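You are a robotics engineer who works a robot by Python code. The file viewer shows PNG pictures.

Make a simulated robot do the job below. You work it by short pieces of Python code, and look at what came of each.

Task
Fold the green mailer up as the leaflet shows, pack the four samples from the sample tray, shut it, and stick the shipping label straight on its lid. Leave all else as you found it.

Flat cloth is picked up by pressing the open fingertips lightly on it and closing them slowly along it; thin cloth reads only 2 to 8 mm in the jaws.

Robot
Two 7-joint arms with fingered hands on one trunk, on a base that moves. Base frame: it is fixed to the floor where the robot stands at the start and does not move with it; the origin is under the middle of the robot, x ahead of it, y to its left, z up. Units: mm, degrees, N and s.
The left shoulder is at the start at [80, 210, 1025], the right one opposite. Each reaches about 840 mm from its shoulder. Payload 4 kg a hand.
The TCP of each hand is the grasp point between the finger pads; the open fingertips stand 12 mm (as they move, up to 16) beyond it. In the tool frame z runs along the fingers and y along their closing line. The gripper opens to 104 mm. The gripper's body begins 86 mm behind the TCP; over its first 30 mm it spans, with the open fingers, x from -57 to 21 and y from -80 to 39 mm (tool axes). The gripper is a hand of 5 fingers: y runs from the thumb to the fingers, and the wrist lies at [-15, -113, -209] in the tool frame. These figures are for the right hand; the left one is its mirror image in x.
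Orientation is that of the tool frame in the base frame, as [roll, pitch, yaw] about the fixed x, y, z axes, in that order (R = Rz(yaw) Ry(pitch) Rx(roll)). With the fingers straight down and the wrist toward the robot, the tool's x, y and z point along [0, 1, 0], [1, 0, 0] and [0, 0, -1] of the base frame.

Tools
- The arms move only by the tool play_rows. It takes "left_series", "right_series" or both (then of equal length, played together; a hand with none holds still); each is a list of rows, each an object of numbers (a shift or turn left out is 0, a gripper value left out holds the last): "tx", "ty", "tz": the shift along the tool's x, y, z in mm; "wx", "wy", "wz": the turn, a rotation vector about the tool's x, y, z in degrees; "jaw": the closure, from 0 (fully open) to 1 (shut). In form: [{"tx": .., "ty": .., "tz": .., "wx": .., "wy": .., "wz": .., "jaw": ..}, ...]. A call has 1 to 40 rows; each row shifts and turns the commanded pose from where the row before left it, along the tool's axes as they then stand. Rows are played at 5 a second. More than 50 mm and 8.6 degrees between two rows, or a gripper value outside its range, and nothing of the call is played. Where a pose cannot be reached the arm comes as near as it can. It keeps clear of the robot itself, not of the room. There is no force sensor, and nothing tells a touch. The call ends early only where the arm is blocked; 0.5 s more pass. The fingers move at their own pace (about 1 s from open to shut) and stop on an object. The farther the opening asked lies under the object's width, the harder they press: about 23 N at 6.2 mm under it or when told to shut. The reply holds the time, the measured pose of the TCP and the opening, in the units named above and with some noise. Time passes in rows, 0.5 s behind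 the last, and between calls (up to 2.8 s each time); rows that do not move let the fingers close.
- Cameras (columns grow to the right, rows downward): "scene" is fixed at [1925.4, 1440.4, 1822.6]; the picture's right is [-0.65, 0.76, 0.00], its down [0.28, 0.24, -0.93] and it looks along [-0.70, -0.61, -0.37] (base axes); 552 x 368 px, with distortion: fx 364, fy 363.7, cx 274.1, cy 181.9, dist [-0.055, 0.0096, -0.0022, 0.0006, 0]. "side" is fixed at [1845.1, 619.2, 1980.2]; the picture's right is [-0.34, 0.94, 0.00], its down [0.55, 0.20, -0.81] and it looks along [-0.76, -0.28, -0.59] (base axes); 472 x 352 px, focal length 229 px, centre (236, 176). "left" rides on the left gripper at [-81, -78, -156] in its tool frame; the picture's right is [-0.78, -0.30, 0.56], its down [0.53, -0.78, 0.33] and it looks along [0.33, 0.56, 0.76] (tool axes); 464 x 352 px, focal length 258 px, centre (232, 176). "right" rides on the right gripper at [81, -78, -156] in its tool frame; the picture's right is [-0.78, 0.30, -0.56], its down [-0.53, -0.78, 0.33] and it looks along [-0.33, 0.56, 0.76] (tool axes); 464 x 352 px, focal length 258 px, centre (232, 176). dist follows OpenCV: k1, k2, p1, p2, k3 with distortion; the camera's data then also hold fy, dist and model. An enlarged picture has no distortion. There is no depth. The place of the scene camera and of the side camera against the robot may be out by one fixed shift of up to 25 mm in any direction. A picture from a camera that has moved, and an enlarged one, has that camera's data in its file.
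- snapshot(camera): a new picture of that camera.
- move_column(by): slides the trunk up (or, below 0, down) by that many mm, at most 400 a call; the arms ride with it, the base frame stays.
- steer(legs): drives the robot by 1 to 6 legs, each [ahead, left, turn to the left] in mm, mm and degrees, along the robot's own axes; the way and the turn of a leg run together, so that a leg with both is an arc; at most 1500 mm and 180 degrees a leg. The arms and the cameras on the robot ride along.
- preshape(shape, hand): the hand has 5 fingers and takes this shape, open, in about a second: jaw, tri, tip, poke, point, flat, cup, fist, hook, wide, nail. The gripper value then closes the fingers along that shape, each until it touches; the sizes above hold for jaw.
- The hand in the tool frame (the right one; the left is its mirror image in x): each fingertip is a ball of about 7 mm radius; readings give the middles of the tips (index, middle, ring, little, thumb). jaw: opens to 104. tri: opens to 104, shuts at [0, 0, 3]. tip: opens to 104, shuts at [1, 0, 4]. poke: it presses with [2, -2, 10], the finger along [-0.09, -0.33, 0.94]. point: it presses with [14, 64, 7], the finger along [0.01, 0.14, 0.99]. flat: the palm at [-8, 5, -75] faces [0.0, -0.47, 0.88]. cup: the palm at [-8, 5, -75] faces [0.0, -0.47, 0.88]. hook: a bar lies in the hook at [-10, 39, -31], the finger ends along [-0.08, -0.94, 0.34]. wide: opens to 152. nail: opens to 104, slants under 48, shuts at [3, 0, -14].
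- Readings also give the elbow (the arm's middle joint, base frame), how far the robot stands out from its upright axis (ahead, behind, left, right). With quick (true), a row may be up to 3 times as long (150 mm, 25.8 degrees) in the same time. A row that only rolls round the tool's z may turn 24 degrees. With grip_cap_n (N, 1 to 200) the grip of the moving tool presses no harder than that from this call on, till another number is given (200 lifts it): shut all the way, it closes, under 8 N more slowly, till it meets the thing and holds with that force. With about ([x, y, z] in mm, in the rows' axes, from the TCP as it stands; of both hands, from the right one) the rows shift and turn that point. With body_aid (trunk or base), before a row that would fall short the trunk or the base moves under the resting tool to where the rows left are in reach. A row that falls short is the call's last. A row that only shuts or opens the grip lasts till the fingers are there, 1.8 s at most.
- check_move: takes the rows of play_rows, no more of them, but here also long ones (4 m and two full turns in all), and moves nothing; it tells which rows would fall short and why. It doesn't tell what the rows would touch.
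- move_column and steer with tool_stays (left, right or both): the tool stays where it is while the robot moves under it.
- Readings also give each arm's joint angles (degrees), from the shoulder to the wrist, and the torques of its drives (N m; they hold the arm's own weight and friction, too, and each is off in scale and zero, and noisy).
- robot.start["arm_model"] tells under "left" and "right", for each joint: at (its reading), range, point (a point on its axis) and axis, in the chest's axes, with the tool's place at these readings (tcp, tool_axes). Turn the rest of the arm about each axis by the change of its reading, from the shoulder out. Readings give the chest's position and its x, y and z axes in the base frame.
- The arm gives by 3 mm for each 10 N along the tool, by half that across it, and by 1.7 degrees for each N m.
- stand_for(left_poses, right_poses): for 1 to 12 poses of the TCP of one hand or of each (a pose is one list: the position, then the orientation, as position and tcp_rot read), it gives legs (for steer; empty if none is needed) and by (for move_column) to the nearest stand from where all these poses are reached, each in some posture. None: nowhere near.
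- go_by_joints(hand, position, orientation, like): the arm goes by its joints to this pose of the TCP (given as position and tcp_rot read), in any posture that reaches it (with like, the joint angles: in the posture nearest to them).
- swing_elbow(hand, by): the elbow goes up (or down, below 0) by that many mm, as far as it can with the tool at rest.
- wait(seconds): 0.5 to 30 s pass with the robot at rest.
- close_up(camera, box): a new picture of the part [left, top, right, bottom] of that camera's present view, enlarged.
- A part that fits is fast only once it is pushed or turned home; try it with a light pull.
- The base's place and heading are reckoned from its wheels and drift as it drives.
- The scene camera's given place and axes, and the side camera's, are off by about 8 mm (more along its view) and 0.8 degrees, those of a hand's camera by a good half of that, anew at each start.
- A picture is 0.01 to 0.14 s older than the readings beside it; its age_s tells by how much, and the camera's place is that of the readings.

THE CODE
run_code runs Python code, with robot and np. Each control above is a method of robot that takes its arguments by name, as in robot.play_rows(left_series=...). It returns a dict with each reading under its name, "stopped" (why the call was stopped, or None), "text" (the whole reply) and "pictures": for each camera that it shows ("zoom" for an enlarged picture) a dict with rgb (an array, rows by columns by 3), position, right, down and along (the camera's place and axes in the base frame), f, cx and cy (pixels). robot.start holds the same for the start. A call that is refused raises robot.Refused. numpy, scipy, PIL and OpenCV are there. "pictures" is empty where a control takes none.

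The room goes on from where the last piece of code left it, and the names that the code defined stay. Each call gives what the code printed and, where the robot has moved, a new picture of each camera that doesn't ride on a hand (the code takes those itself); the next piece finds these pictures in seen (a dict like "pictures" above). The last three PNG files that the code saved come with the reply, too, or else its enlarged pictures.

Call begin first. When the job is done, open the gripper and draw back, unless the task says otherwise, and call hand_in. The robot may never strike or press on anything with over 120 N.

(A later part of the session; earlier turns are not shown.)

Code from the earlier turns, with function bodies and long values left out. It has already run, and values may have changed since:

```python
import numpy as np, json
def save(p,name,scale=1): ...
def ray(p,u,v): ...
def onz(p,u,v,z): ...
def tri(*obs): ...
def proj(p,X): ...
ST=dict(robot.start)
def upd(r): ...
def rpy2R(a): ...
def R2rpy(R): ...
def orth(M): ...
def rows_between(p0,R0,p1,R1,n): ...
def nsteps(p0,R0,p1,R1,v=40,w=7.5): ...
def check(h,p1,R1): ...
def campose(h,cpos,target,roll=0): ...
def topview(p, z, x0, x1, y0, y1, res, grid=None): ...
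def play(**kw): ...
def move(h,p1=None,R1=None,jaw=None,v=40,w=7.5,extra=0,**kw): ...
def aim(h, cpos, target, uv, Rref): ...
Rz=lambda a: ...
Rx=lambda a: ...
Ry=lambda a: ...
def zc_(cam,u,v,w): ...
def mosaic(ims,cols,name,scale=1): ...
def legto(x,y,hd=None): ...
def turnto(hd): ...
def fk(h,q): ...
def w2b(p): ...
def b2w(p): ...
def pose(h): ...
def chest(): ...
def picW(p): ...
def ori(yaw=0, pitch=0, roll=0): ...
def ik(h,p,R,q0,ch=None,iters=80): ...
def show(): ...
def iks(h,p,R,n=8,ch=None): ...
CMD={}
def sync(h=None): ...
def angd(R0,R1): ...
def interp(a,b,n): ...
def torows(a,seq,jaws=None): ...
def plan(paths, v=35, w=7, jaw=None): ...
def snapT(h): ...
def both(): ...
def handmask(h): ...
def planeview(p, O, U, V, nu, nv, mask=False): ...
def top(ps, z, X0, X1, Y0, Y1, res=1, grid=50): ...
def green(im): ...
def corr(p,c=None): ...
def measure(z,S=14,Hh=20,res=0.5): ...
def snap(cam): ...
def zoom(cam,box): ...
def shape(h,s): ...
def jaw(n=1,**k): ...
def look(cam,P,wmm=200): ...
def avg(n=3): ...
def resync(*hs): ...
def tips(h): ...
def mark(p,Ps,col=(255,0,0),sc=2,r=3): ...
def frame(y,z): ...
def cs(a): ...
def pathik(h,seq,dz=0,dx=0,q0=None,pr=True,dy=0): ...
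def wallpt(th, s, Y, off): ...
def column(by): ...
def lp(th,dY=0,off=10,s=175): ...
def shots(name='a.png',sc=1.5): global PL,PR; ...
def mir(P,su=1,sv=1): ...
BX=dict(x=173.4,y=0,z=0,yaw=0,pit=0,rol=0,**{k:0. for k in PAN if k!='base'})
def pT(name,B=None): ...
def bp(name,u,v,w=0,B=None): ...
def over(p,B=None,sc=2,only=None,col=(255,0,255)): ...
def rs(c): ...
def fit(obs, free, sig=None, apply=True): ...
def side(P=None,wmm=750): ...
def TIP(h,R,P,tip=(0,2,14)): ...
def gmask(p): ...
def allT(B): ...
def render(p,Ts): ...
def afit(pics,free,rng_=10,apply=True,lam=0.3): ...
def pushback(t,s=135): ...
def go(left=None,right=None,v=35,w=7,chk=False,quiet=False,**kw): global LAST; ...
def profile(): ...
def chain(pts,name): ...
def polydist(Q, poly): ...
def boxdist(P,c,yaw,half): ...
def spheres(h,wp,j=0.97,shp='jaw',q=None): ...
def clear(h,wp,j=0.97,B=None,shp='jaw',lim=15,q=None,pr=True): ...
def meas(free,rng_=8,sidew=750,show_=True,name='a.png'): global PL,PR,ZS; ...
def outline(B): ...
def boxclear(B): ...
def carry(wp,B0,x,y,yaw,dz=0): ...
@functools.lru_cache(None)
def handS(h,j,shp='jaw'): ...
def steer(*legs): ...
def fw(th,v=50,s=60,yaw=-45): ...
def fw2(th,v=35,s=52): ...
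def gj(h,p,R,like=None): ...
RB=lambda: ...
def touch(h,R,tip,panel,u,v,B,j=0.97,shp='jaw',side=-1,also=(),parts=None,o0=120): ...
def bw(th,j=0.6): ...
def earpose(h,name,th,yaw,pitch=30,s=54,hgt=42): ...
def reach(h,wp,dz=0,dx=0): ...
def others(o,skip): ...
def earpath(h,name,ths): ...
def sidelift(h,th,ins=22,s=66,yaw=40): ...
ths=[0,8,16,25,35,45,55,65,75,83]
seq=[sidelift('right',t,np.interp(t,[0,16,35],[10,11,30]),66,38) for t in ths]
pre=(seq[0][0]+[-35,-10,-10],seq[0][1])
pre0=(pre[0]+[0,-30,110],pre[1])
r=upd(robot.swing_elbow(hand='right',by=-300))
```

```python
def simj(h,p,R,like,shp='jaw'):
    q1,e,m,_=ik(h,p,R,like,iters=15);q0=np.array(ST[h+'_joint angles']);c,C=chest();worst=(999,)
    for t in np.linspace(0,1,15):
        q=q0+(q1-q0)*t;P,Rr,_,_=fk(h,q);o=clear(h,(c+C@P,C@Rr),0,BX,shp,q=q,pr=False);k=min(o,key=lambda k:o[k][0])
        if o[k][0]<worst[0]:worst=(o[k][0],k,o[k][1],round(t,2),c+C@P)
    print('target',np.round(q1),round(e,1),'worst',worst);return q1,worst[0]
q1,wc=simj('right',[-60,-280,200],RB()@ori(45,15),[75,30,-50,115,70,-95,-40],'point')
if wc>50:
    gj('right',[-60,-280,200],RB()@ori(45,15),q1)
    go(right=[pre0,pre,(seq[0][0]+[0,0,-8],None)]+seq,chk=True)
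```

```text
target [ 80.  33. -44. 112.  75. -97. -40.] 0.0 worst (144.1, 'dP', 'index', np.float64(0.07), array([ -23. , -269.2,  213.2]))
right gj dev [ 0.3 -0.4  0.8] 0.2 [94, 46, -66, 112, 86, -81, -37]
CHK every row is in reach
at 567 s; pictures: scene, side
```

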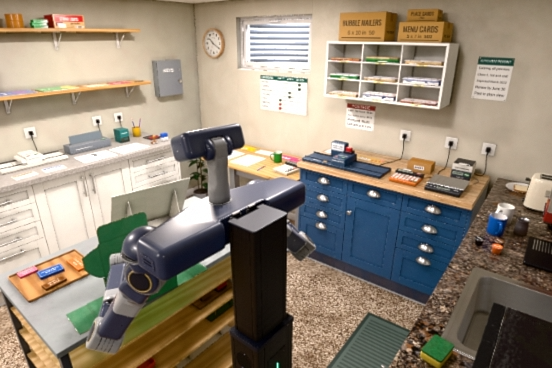

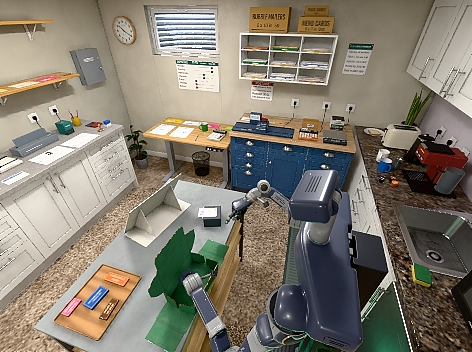

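```python
shape('right','flat');jaw(right=0)
go(right=[pre0,pre],v=25)
go(right=[(seq[0][0]+[0,0,-8],None)],v=15)
go(right=seq[:5],v=8)
BX.update(sP=35);meas(['x','y','yaw','sP'])
```

```text
right w 0.2 tips [[12.1, 95.8, -23.6], [-11.0, 105.2, -18.8], [-32.8, 96.7, -23.9], [-55.8, 74.9, -36.1], [40.2, 57.1, -46.3]]
right at [-124.2 -184.5  -95.9] dev [-0.5  0.8 -1.8] ang 0.3 w 0.2 J [85, -20, -16, 79, 64, -90, -122]
right at [ -87.7 -176.1  -91.2] dev [ 1.  -0.9  0.9] ang 0.5 w 0.2 J [84, -19, -24, 78, 66, -83, -118]
right at [ -73.1 -183.9  -38.5] dev [-0.6 -0.7  0.5] ang 0.4 w 0.2 J [82, -23, -28, 95, 57, -80, -107]
{'x': 68.2, 'y': 36.3, 'yaw': -185.2, 'sP': 29.2} cost 14934
at 576 s; pictures: scene, side, a.png
```

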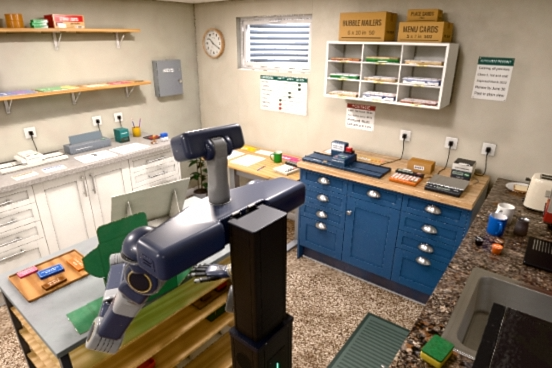

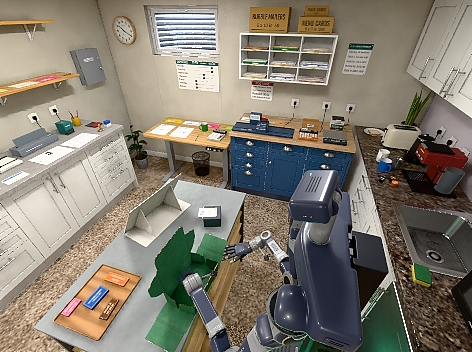

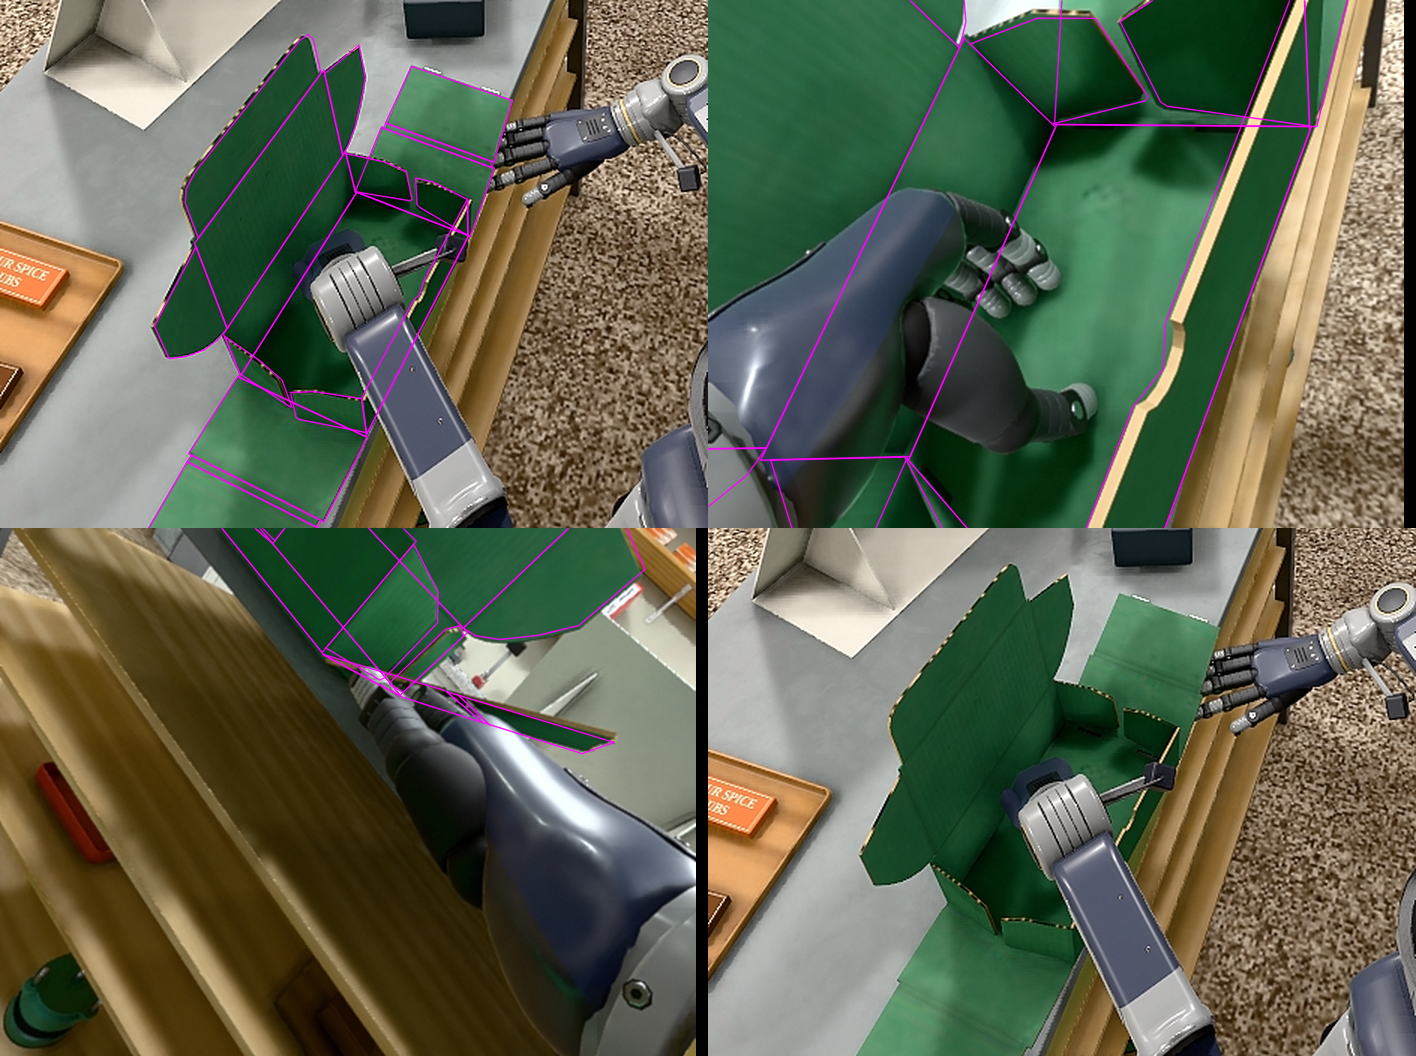

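```python
seq2=[sidelift('right',t,34,66,38) for t in(45,55,65,75,83,90)]
go(right=seq2,v=8)
BX.update(sP=84,efP=88,ebP=88);meas(['x','y','yaw','sP','back'])
```

```text
right at [ -69.5 -154.9   18.9] dev [ 0.3 -1.   0.8] ang 0.4 w 0.2 J [75, -31, -36, 115, 38, -73, -94]
{'x': 67.9, 'y': 34.9, 'yaw': -185.2, 'sP': 91.4, 'back': 84.3} cost 14385
at 579 s; pictures: scene, side, a.png
```

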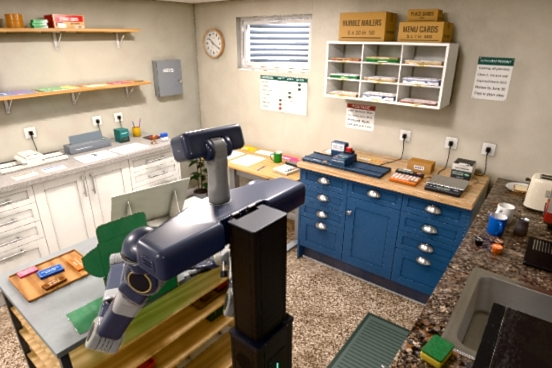

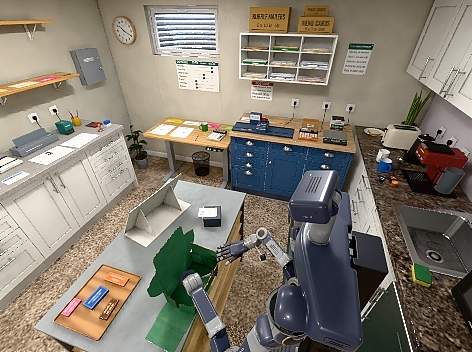

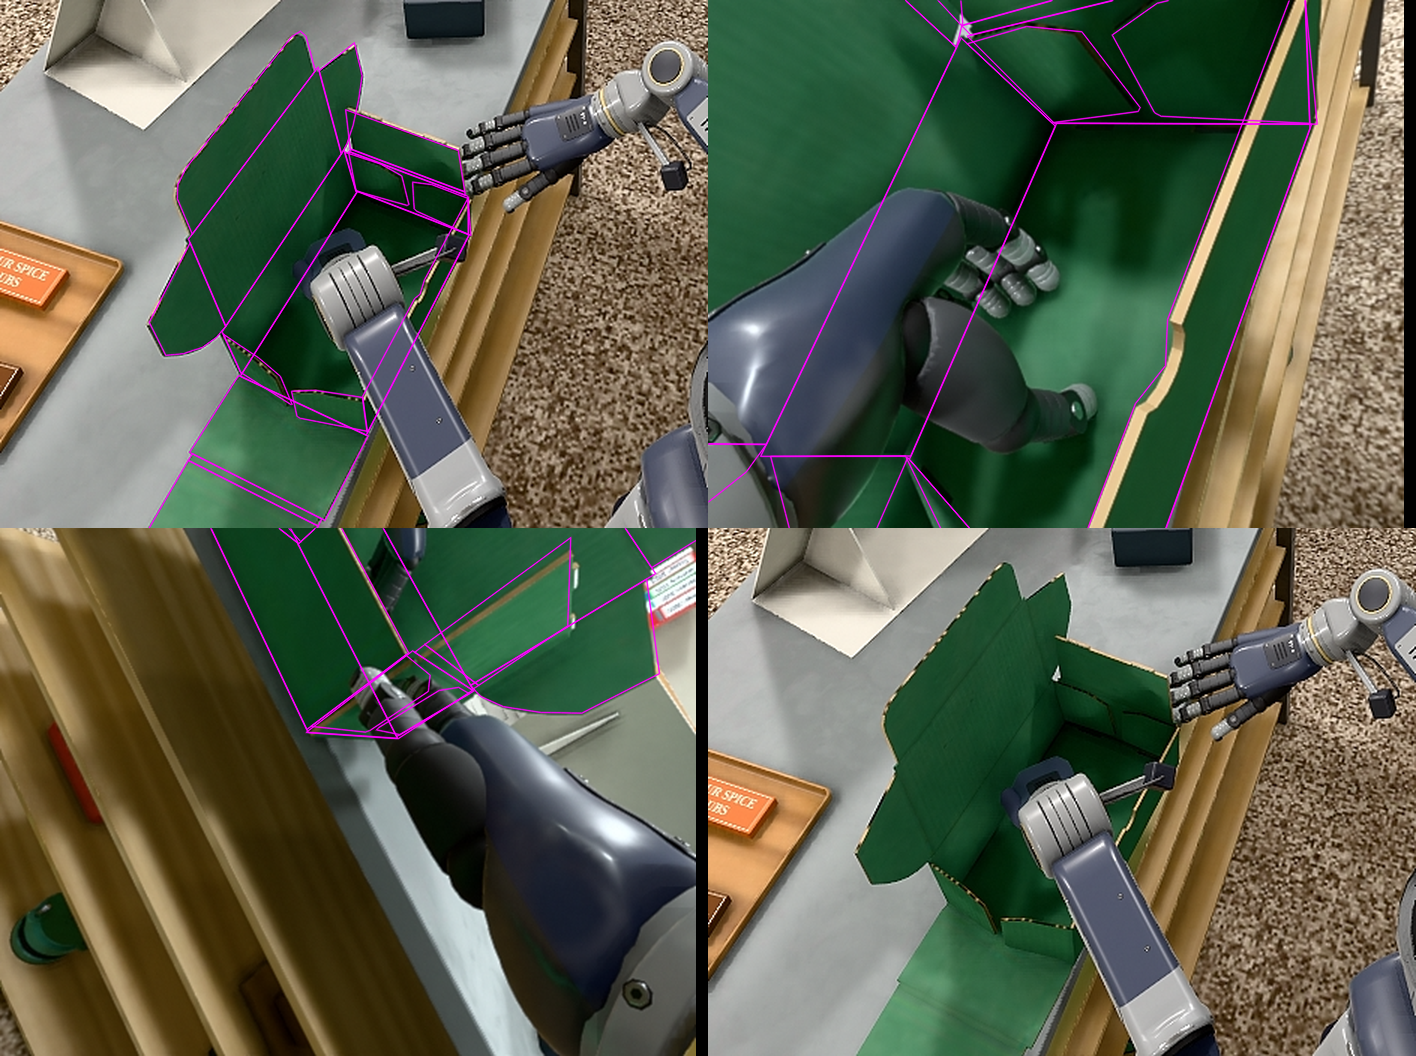

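```python
go(right=[sidelift('right',t,34,66,38) for t in(80,65,50,38)],v=12)
p=CMD['right'][0]
go(right=[(p+[-55,-25,0],None),(p+[-50,-60,130],RB()@ori(40,20))],v=25)
BX.update(sP=55,efP=82,ebP=82);meas(['x','y','yaw','sP','back','rP'])
```

```text
right at [ -68.6 -184.4  -37.2] dev [-0.3  0.3 -1.9] ang 0.4 w 0.2 J [81, -22, -29, 96, 57, -79, -106]
right at [-118.  -242.5   95.2] dev [0.3 2.3 0.5] ang 0.3 w 0.2 J [79, -7, -25, 119, 57, -103, -72]
{'x': 67.6, 'y': 35.8, 'yaw': -185.2, 'sP': 55.0, 'back': 84.5, 'rP': -9.5} cost 14059
at 584 s; pictures: scene, side, a.png
```

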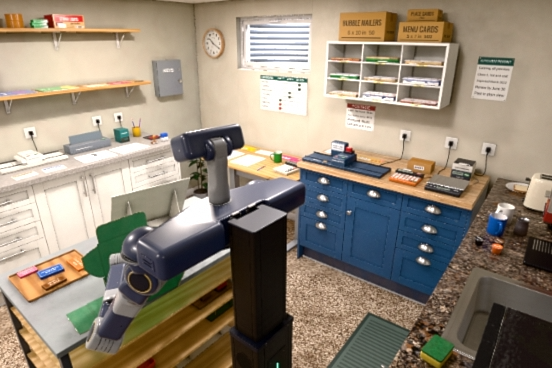

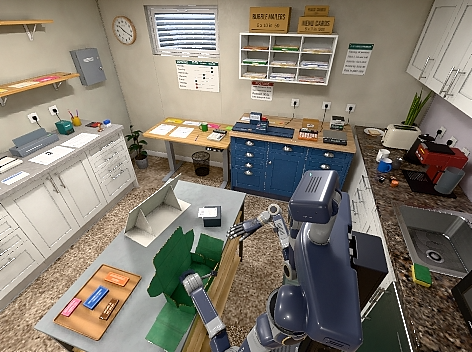

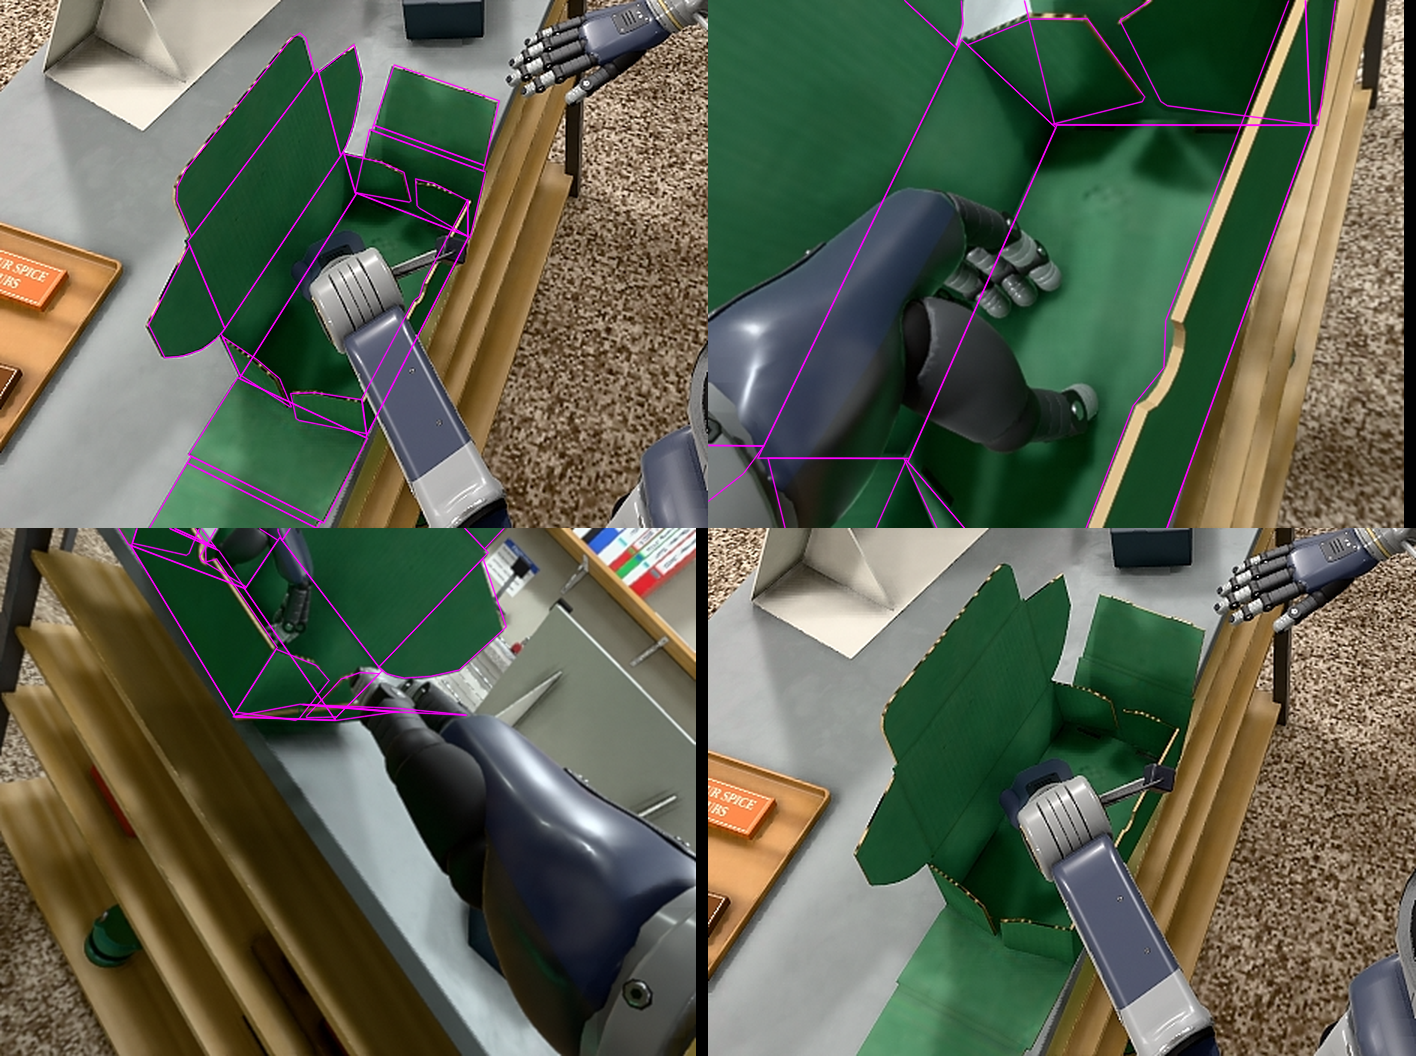

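```python
BX.update(sP=50,rP=0)
p,R=CMD['left']
go(left=([p[0],p[1],15],R),v=5)
go(left=([p[0]+2,p[1],15],Rz(12)@R),v=5,w=1.5)
go(left=([p[0]+2,p[1],45],None),v=10)
go(left=[([p[0]-12,p[1]+5,140],None),([-10,230,190],ori(-35,10))],v=25)
shape('right','jaw');jaw(right=0.5)
go(right=([-40,-170,220],ori(40,5)))
BX.update(yaw=-174);meas(['x','y','yaw','sP','back'])
print(bp('sM',78.3,-186),bp('iM',71,-283))
```

```text
left at [66.6 45.9 19.4] dev [ 0.9 -0.3  4.4] ang 0.2 w 52.0 J [28, 36, -65, 84, 37, -62, -8]
left at [68.7 46.9 18.4] dev [1.  0.8 3.4] ang 0.3 w 52.2 J [26, 34, -63, 86, 25, -64, 7]
left at [66.4 45.3 45. ] dev [-1.4 -0.9  0. ] ang 0.2 w 51.7 J [26, 36, -62, 89, 26, -68, 8]
left at [-10.9 231.2 192.9] dev [-0.9  1.2  2.9] ang 0.2 w 51.7 J [64, 32, -50, 121, 54, -92, -17]
right w 51.7 tips [[6.0, 33.1, 4.6], [-10.3, 32.6, 4.0], [-27.7, 34.0, -0.1], [-42.5, 36.2, -12.1], [0.1, -34.5, 3.8]]
right at [ -39.7 -169.2  223. ] dev [0.3 0.8 3. ] ang 0.3 w 51.7 J [51, 38, -40, 121, 58, -103, -14]
{'x': 68.3, 'y': 35.5, 'yaw': -185.5, 'sP': 53.5, 'back': 84.8} cost 13275
[  8.2 228.1   3. ] [ 24.7 324.    3. ]
at 596 s; pictures: scene, side, a.png
```

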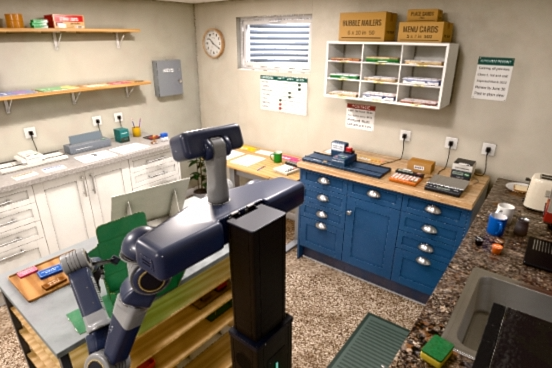

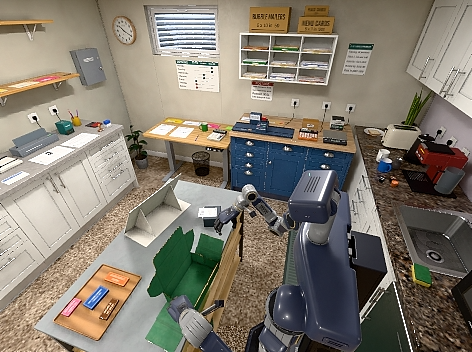

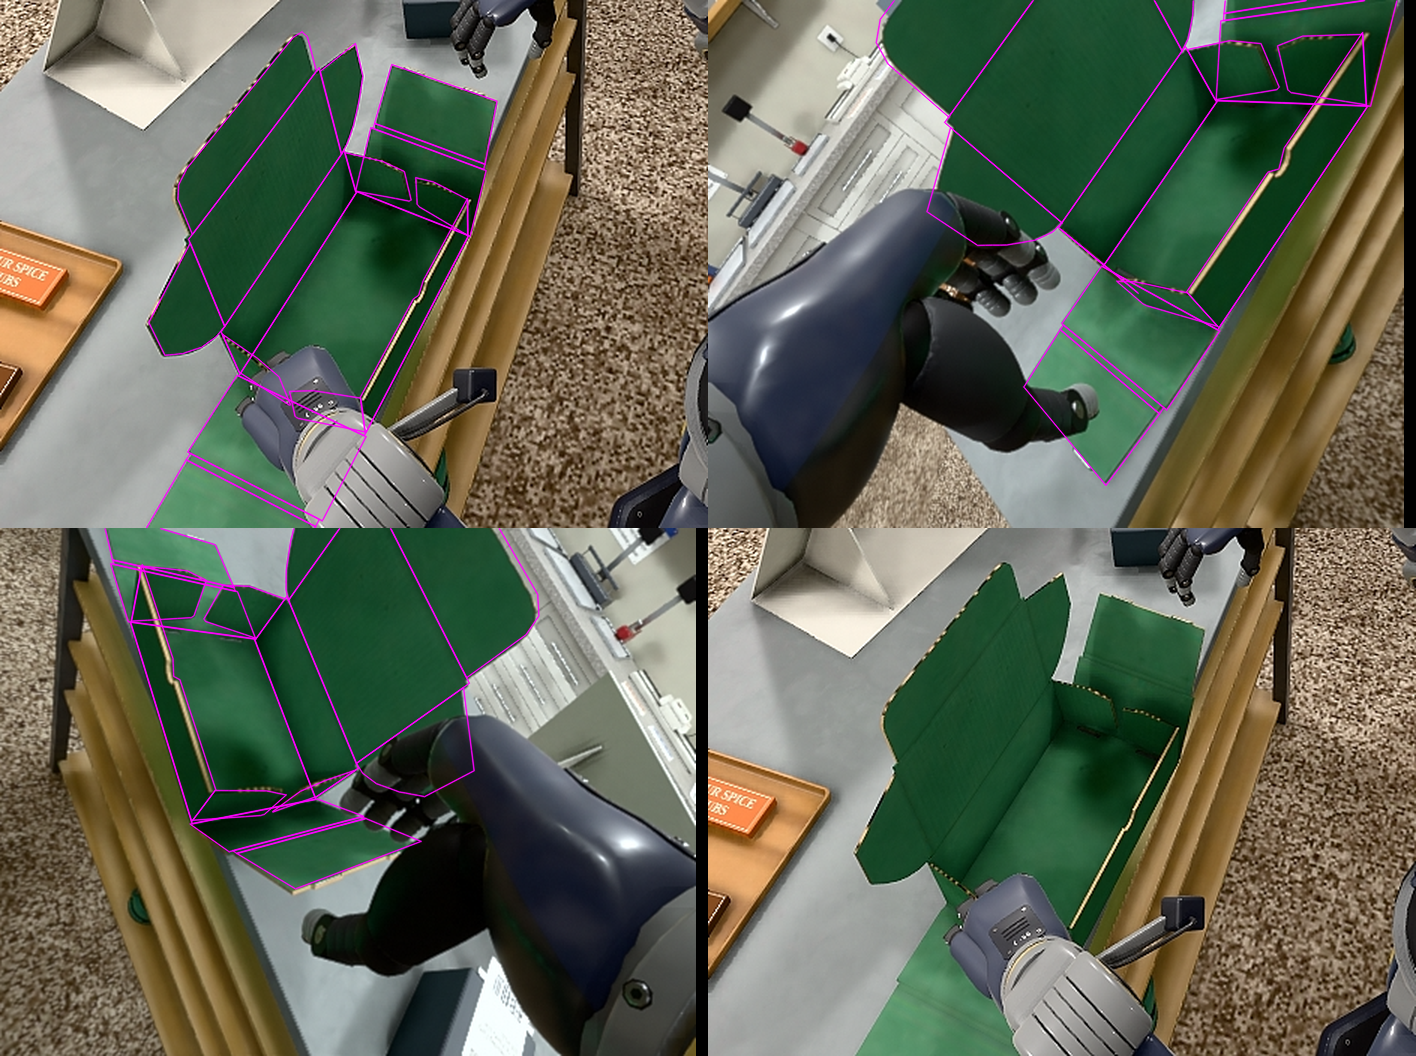

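```python
def wallgrip(v,hgt=50):
    T=pT('front');return (bp('front',76.2+hgt,v,-1.2),RB()@ori(0))
G=wallgrip(25);B0=dict(BX);clear('right',G,0.6,lim=25)
seq=[(G[0]+[0,0,80],G[1]),G,carry(G,B0,B0['x'],B0['y'],B0['yaw'],3),carry(G,B0,70,35,-172,3),carry(G,B0,70,35,-172,0)]
if go(right=seq,chk=True):
    jaw(right=0.6);go(right=seq[0]);go(right=G,v=20);jaw(2,right=1,cap=25)
    go(right=seq[2:],v=6,w=1.5);jaw(right=0.55)
    go(right=(CMD['right'][0]+[0,0,90],None),v=25)
    BX.update(yaw=-174);meas(['x','y','yaw','sP','back'])
    print(bp('sM',78.3,-186),bp('iM',71,-283))
```

```text
right [-12.9  18.2  52.9] {'front': (16.7, 'middle')}
CHK every row is in reach
right w 40.8 tips [[5.4, 25.6, 4.2], [-11.0, 26.6, 2.7], [-27.8, 28.8, -0.5], [-43.0, 29.2, -12.4], [-0.2, -24.8, 2.1]]
right at [-11.3  18.6 133.6] dev [1.6 0.5 0.7] ang 0.3 w 42.4 J [4, 37, -56, 106, 0, -106, 57]
right at [-13.2  18.7  54.2] dev [-0.3  0.5  1.3] ang 0.2 w 42.4 J [10, 26, -64, 101, -8, -92, 58]
right w 0.2 tips [[5.4, 2.9, 4.2], [-12.9, 1.7, 3.9], [-27.0, 0.8, 0.2], [-42.7, 1.3, -12.0], [0.7, -9.7, 3.1]]
right at [-5.4 -1.2 53.6] dev [-0.5 -0.4  0.7] ang 0.4 w 0.2 J [22, 24, -67, 104, 0, -83, 39]
right w 46.9 tips [[5.7, 31.5, 4.2], [-10.4, 30.7, 3.5], [-27.1, 30.6, 1.1], [-41.8, 33.4, -12.2], [0.2, -32.5, 3.1]]
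right at [ -4.3  -0.3 144. ] dev [0.6 0.5 1.1] ang 0.5 w 47.3 J [14, 37, -58, 110, 10, -99, 42]
{'x': 68.5, 'y': 21.6, 'yaw': -181.4, 'sP': 54.7, 'back': 84.1} cost 15526
[ -5.2 209.5   3. ] [  4.5 306.3   3. ]
at 610 s; pictures: scene, side, a.png
```

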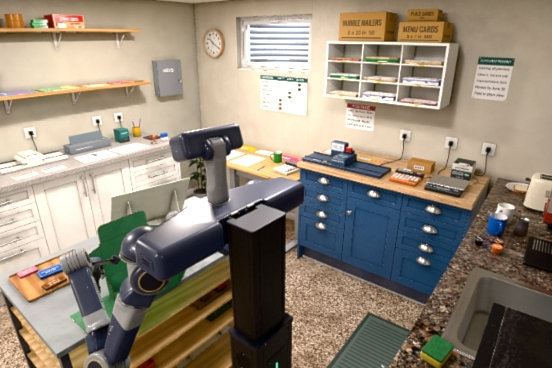

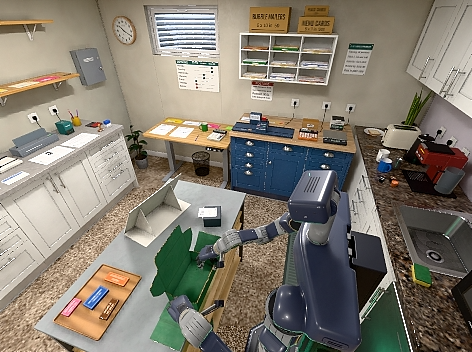

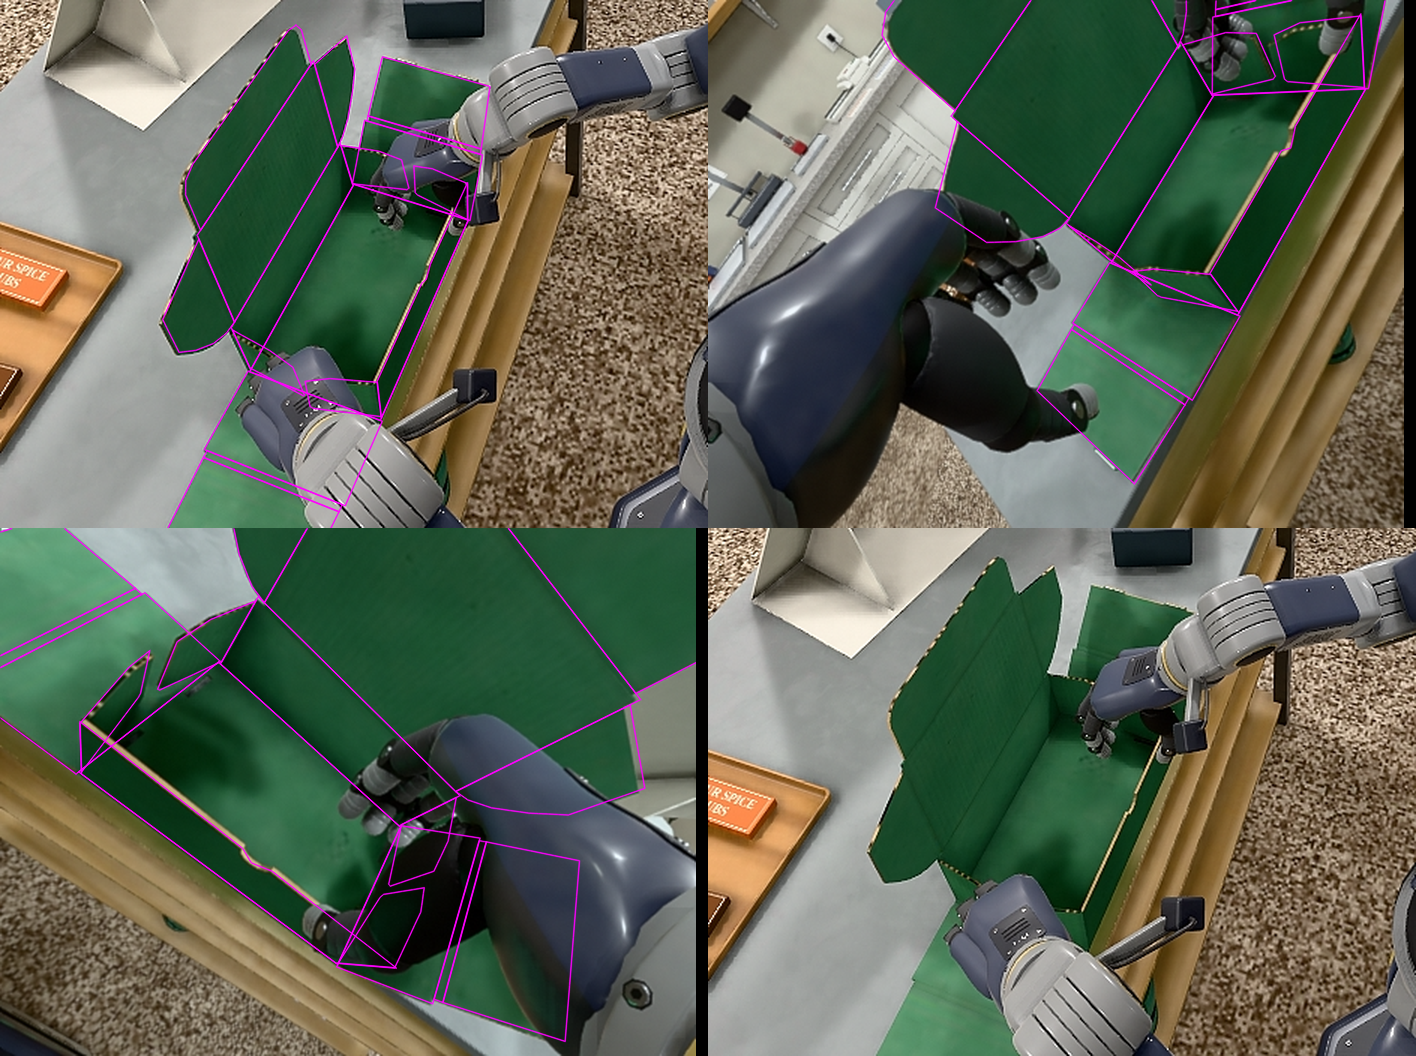

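```python
G=wallgrip(25);B0=dict(BX)
seq=[(G[0]+[0,0,60],G[1]),G,(G[0]+[0,0,4],G[1]),(G[0]+[-3,0,4],Rz(17)@G[1]),(G[0]+[-3,0,0],Rz(14)@G[1])]
go(right=seq[0]);go(right=G,v=20);jaw(2,right=1,cap=25)
go(right=seq[2:],v=6,w=1.5);jaw(right=0.55)
go(right=(CMD['right'][0]+[0,0,90],None),v=25)
BX.update(yaw=-174,y=30);meas(['x','y','yaw','sP','back'])
print(bp('sM',78.3,-186),bp('iM',71,-283))
```

```text
right at [ -9.7  -0.5 112.5] dev [ 1.5  0.9 -0.4] ang 0.3 w 47.3 J [12, 32, -61, 108, 0, -99, 51]
right at [-8.7 -2.8 51.3] dev [ 2.5 -1.4 -1.6] ang 0.3 w 47.3 J [18, 24, -67, 103, -6, -88, 50]
right w 0.0 tips [[6.8, 5.1, 5.1], [-10.8, 5.0, 2.6], [-27.2, 5.1, -0.2], [-43.0, 3.1, -12.4], [1.4, -6.8, 2.9]]
right at [-13.2  -0.4  54.5] dev [1.  1.1 1.6] ang 0.2 w 0.0 J [27, 23, -70, 106, 2, -80, 34]
right w 47.2 tips [[5.9, 30.9, 4.3], [-11.4, 30.7, 3.6], [-27.5, 31.1, 0.1], [-42.5, 33.2, -11.5], [0.6, -32.3, 3.0]]
right at [-12.2  -0.1 144. ] dev [2.  1.3 1.1] ang 0.2 w 47.2 J [17, 37, -60, 112, 13, -97, 38]
{'x': 59.8, 'y': 31.7, 'yaw': -174.7, 'sP': 52.4, 'back': 83.9} cost 16450
[-35.5 209.6   3. ] [-37.3 306.8   3. ]
at 622 s; pictures: scene, side, a.png
```

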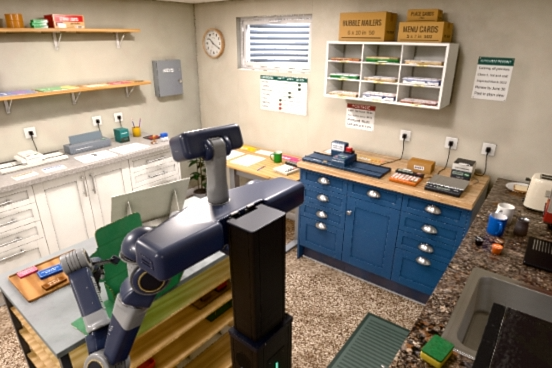

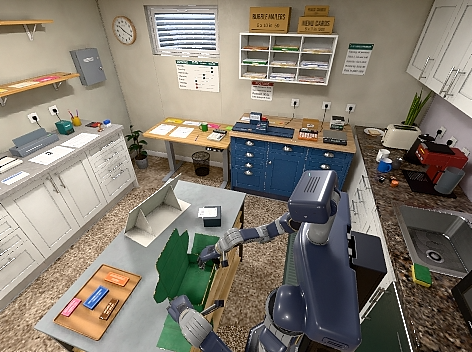

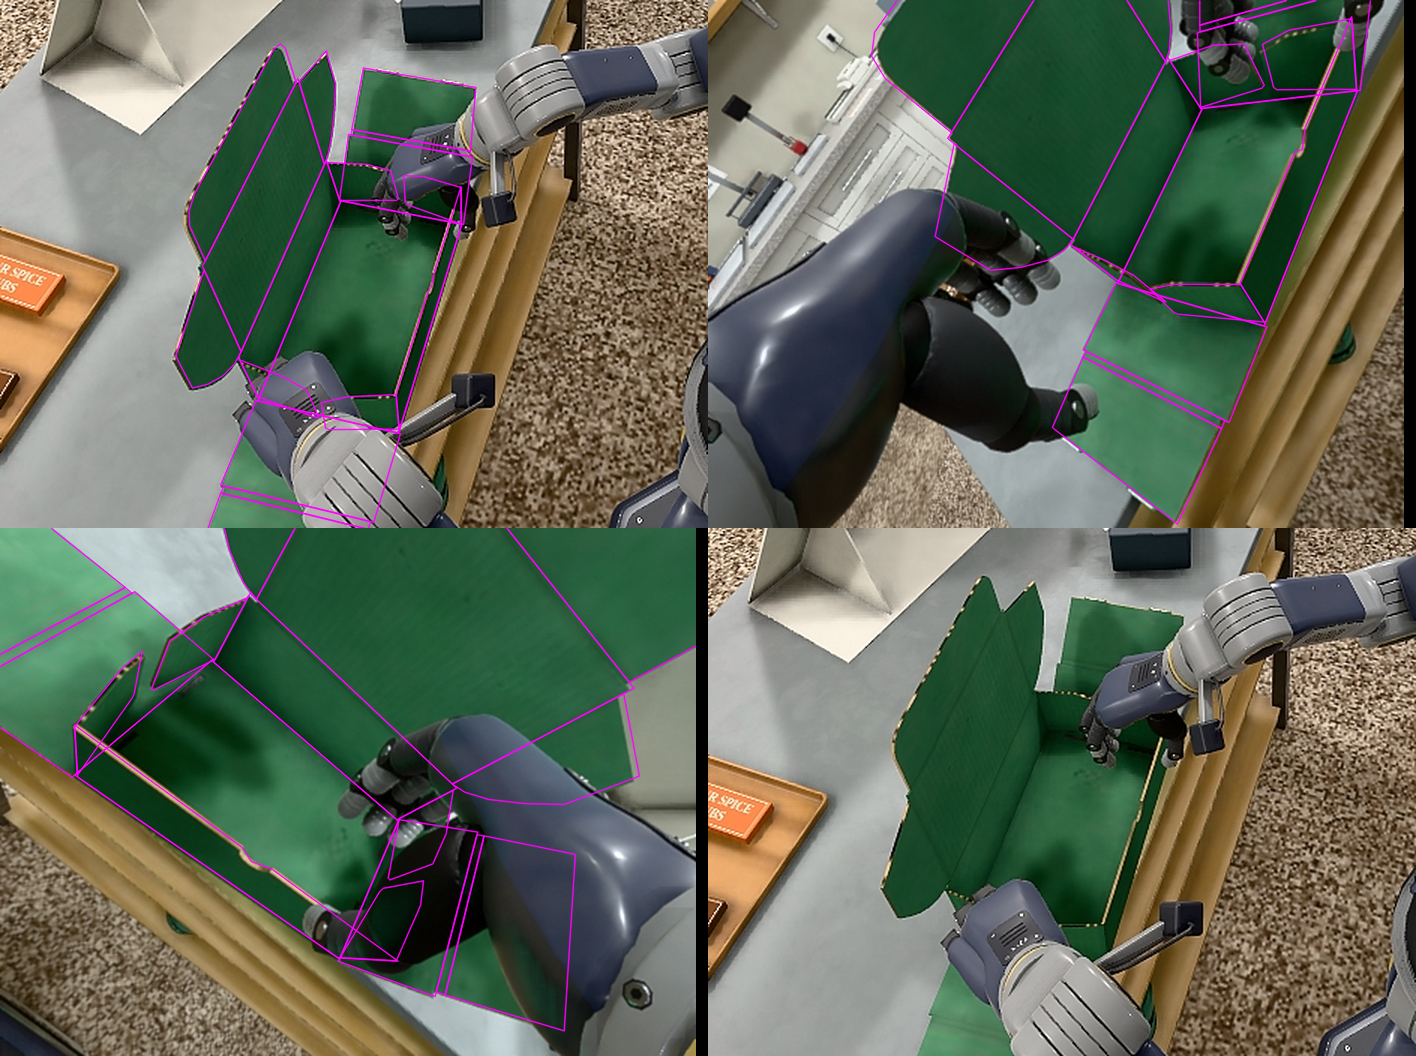

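```python
HR=(bp('base',3,28,14),RB()@ori(35));clear('right',HR,0.55,dict(BX,sM=90),lim=30)
seq=[sidelift('left',t,np.interp(t,[0,16,35],[15,16,32]),66,38) for t in [0,8,16,25,35,45,55,65,75,83,90]]
clear('left',seq[0],0,BX,'flat',lim=10)
pre=(seq[0][0]+[-38,10,-10],seq[0][1]);pre0=(pre[0]+[10,30,130],pre[1])
if go(left=[pre0,pre,(seq[0][0]+[0,0,-8],None)]+seq,chk=True):
    go(right=[(HR[0]+[-15,0,115],HR[1]),(HR[0]+[0,0,25],None)],v=30)
    go(right=[(HR[0]+[0,0,7],None),(HR[0]+[0,0,-8],None)],v=10)
    go(left=[([-70,250,130],None),pre0]);shape('left','flat');jaw(left=0)
    go(left=[pre],v=25)
    go(left=[(seq[0][0]+[0,0,-8],None)],v=15)
    go(left=seq[:5],v=8)
    BX.update(sM=32);meas(['x','y','yaw','sM'])
```

```text
right [59.4  3.5 17. ] {'base': (-0.5, 'index'), 'back': (21.9, 'little'), 'table': (2.5, 'index')}
    left [-92.1 243.5 -84.5] {'sM': (0.0, 'middle'), 'rM': (1.4, 'middle'), 'iM': (0.3, 'ring'), 'table': (9.1, 'ring')}
CHK every row is in reach
right at [62.   3.7 41.1] dev [ 2.5  0.2 -0.9] ang 0.4 w 47.2 J [23, 36, -60, 86, 33, -66, -2]
right at [61.2  4.1 20.6] dev [ 1.8  0.5 11.6] ang 0.3 w 47.9 J [23, 34, -61, 83, 32, -62, -4]
left at [-119.2  283.3   35.3] dev [ 0.9 -0.2 -0.2] ang 0.4 w 51.7 J [86, -18, -13, 105, 68, -102, -97]
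left w 0.0 tips [[-11.7, 96.0, -24.2], [10.3, 105.7, -18.7], [33.4, 97.3, -23.9], [55.4, 74.4, -36.1], [-41.3, 56.8, -47.1]]
left at [-129.5  253.4  -93.5] dev [ 0.6 -0.1  1. ] ang 0.4 w 0.0 J [85, -19, -10, 80, 65, -93, -122]
left at [-91.9 243.7 -91. ] dev [0.2 0.2 1.5] ang 0.2 w 0.0 J [83, -18, -18, 80, 67, -86, -118]
left at [-80.4 251.4 -38.2] dev [-1.5  0.3  0.8] ang 0.3 w 0.0 J [81, -22, -21, 97, 60, -84, -108]
{'x': 63.8, 'y': 32.1, 'yaw': -177.5, 'sM': 34.8} cost 13873
at 636 s; pictures: scene, side, a.png
```

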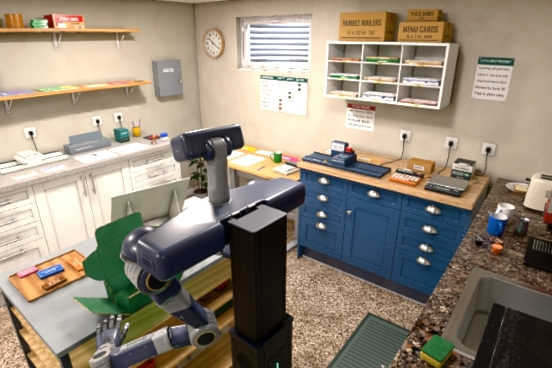

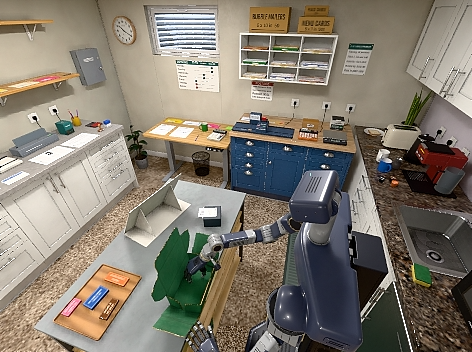

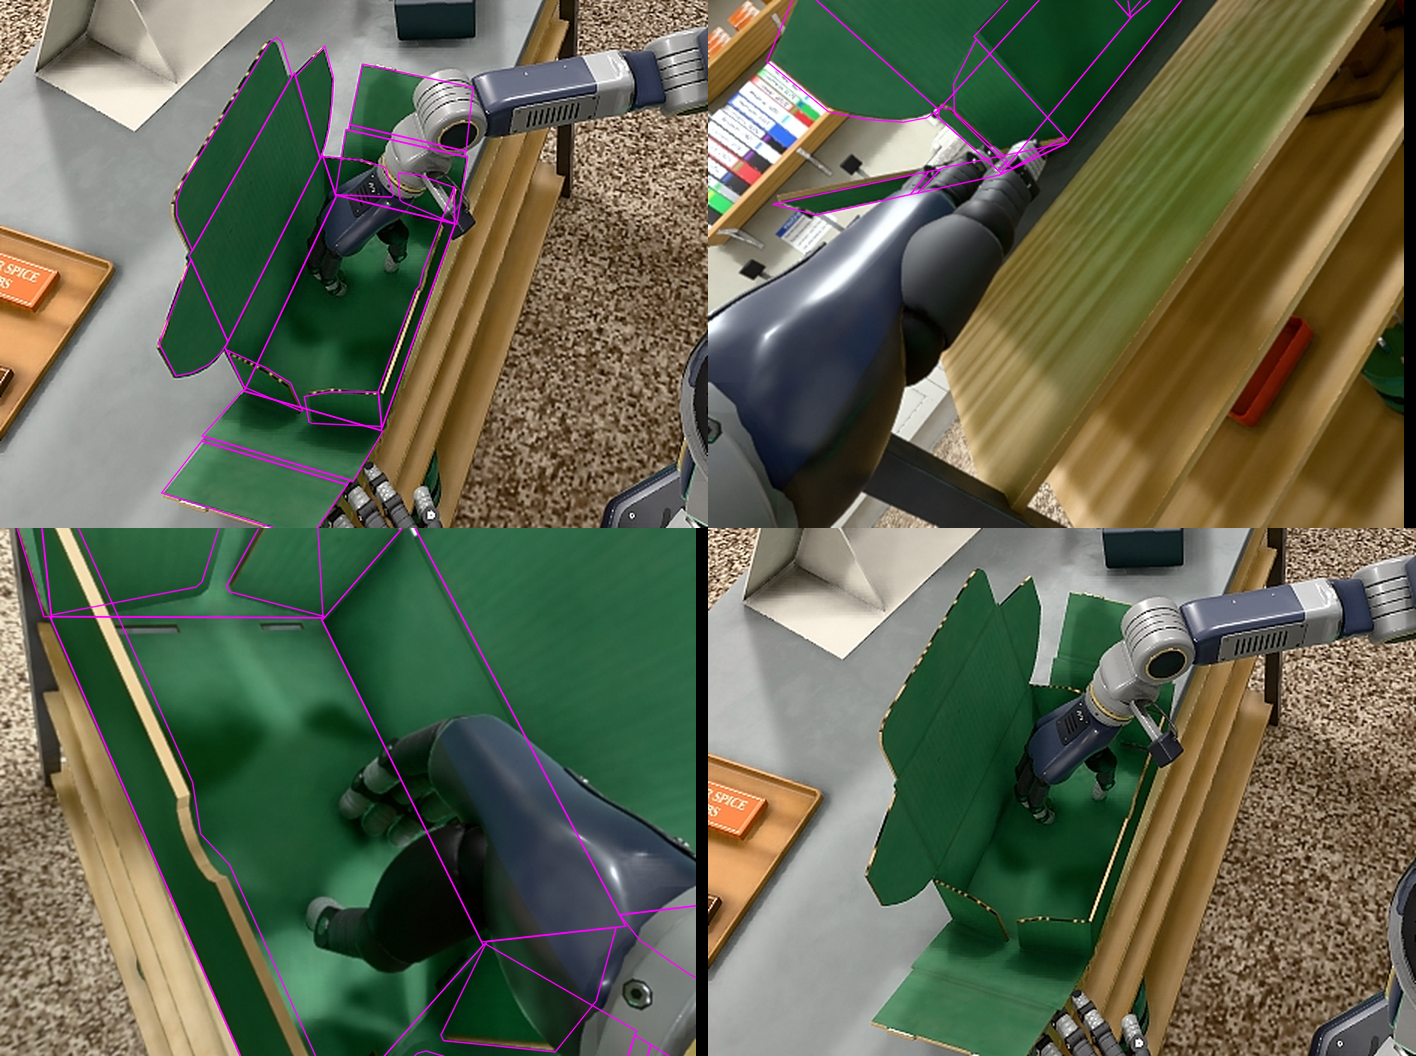

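```python
seq2=[sidelift('left',t,26,66,38) for t in(45,55,65,75,83,90)]
go(left=seq2,v=8)
BX.update(sM=88,efM=88,ebM=88);meas(['x','y','yaw','sM','back'])
```

```text
left at [-74.1 228.5  17.4] dev [-0.7  0.5 -0.7] ang 0.3 w 0.0 J [75, -27, -29, 116, 43, -79, -96]
{'x': 66.3, 'y': 33.5, 'yaw': -178.5, 'sM': 88.0, 'back': 83.2} cost 13981
at 639 s; pictures: scene, side, a.png
```

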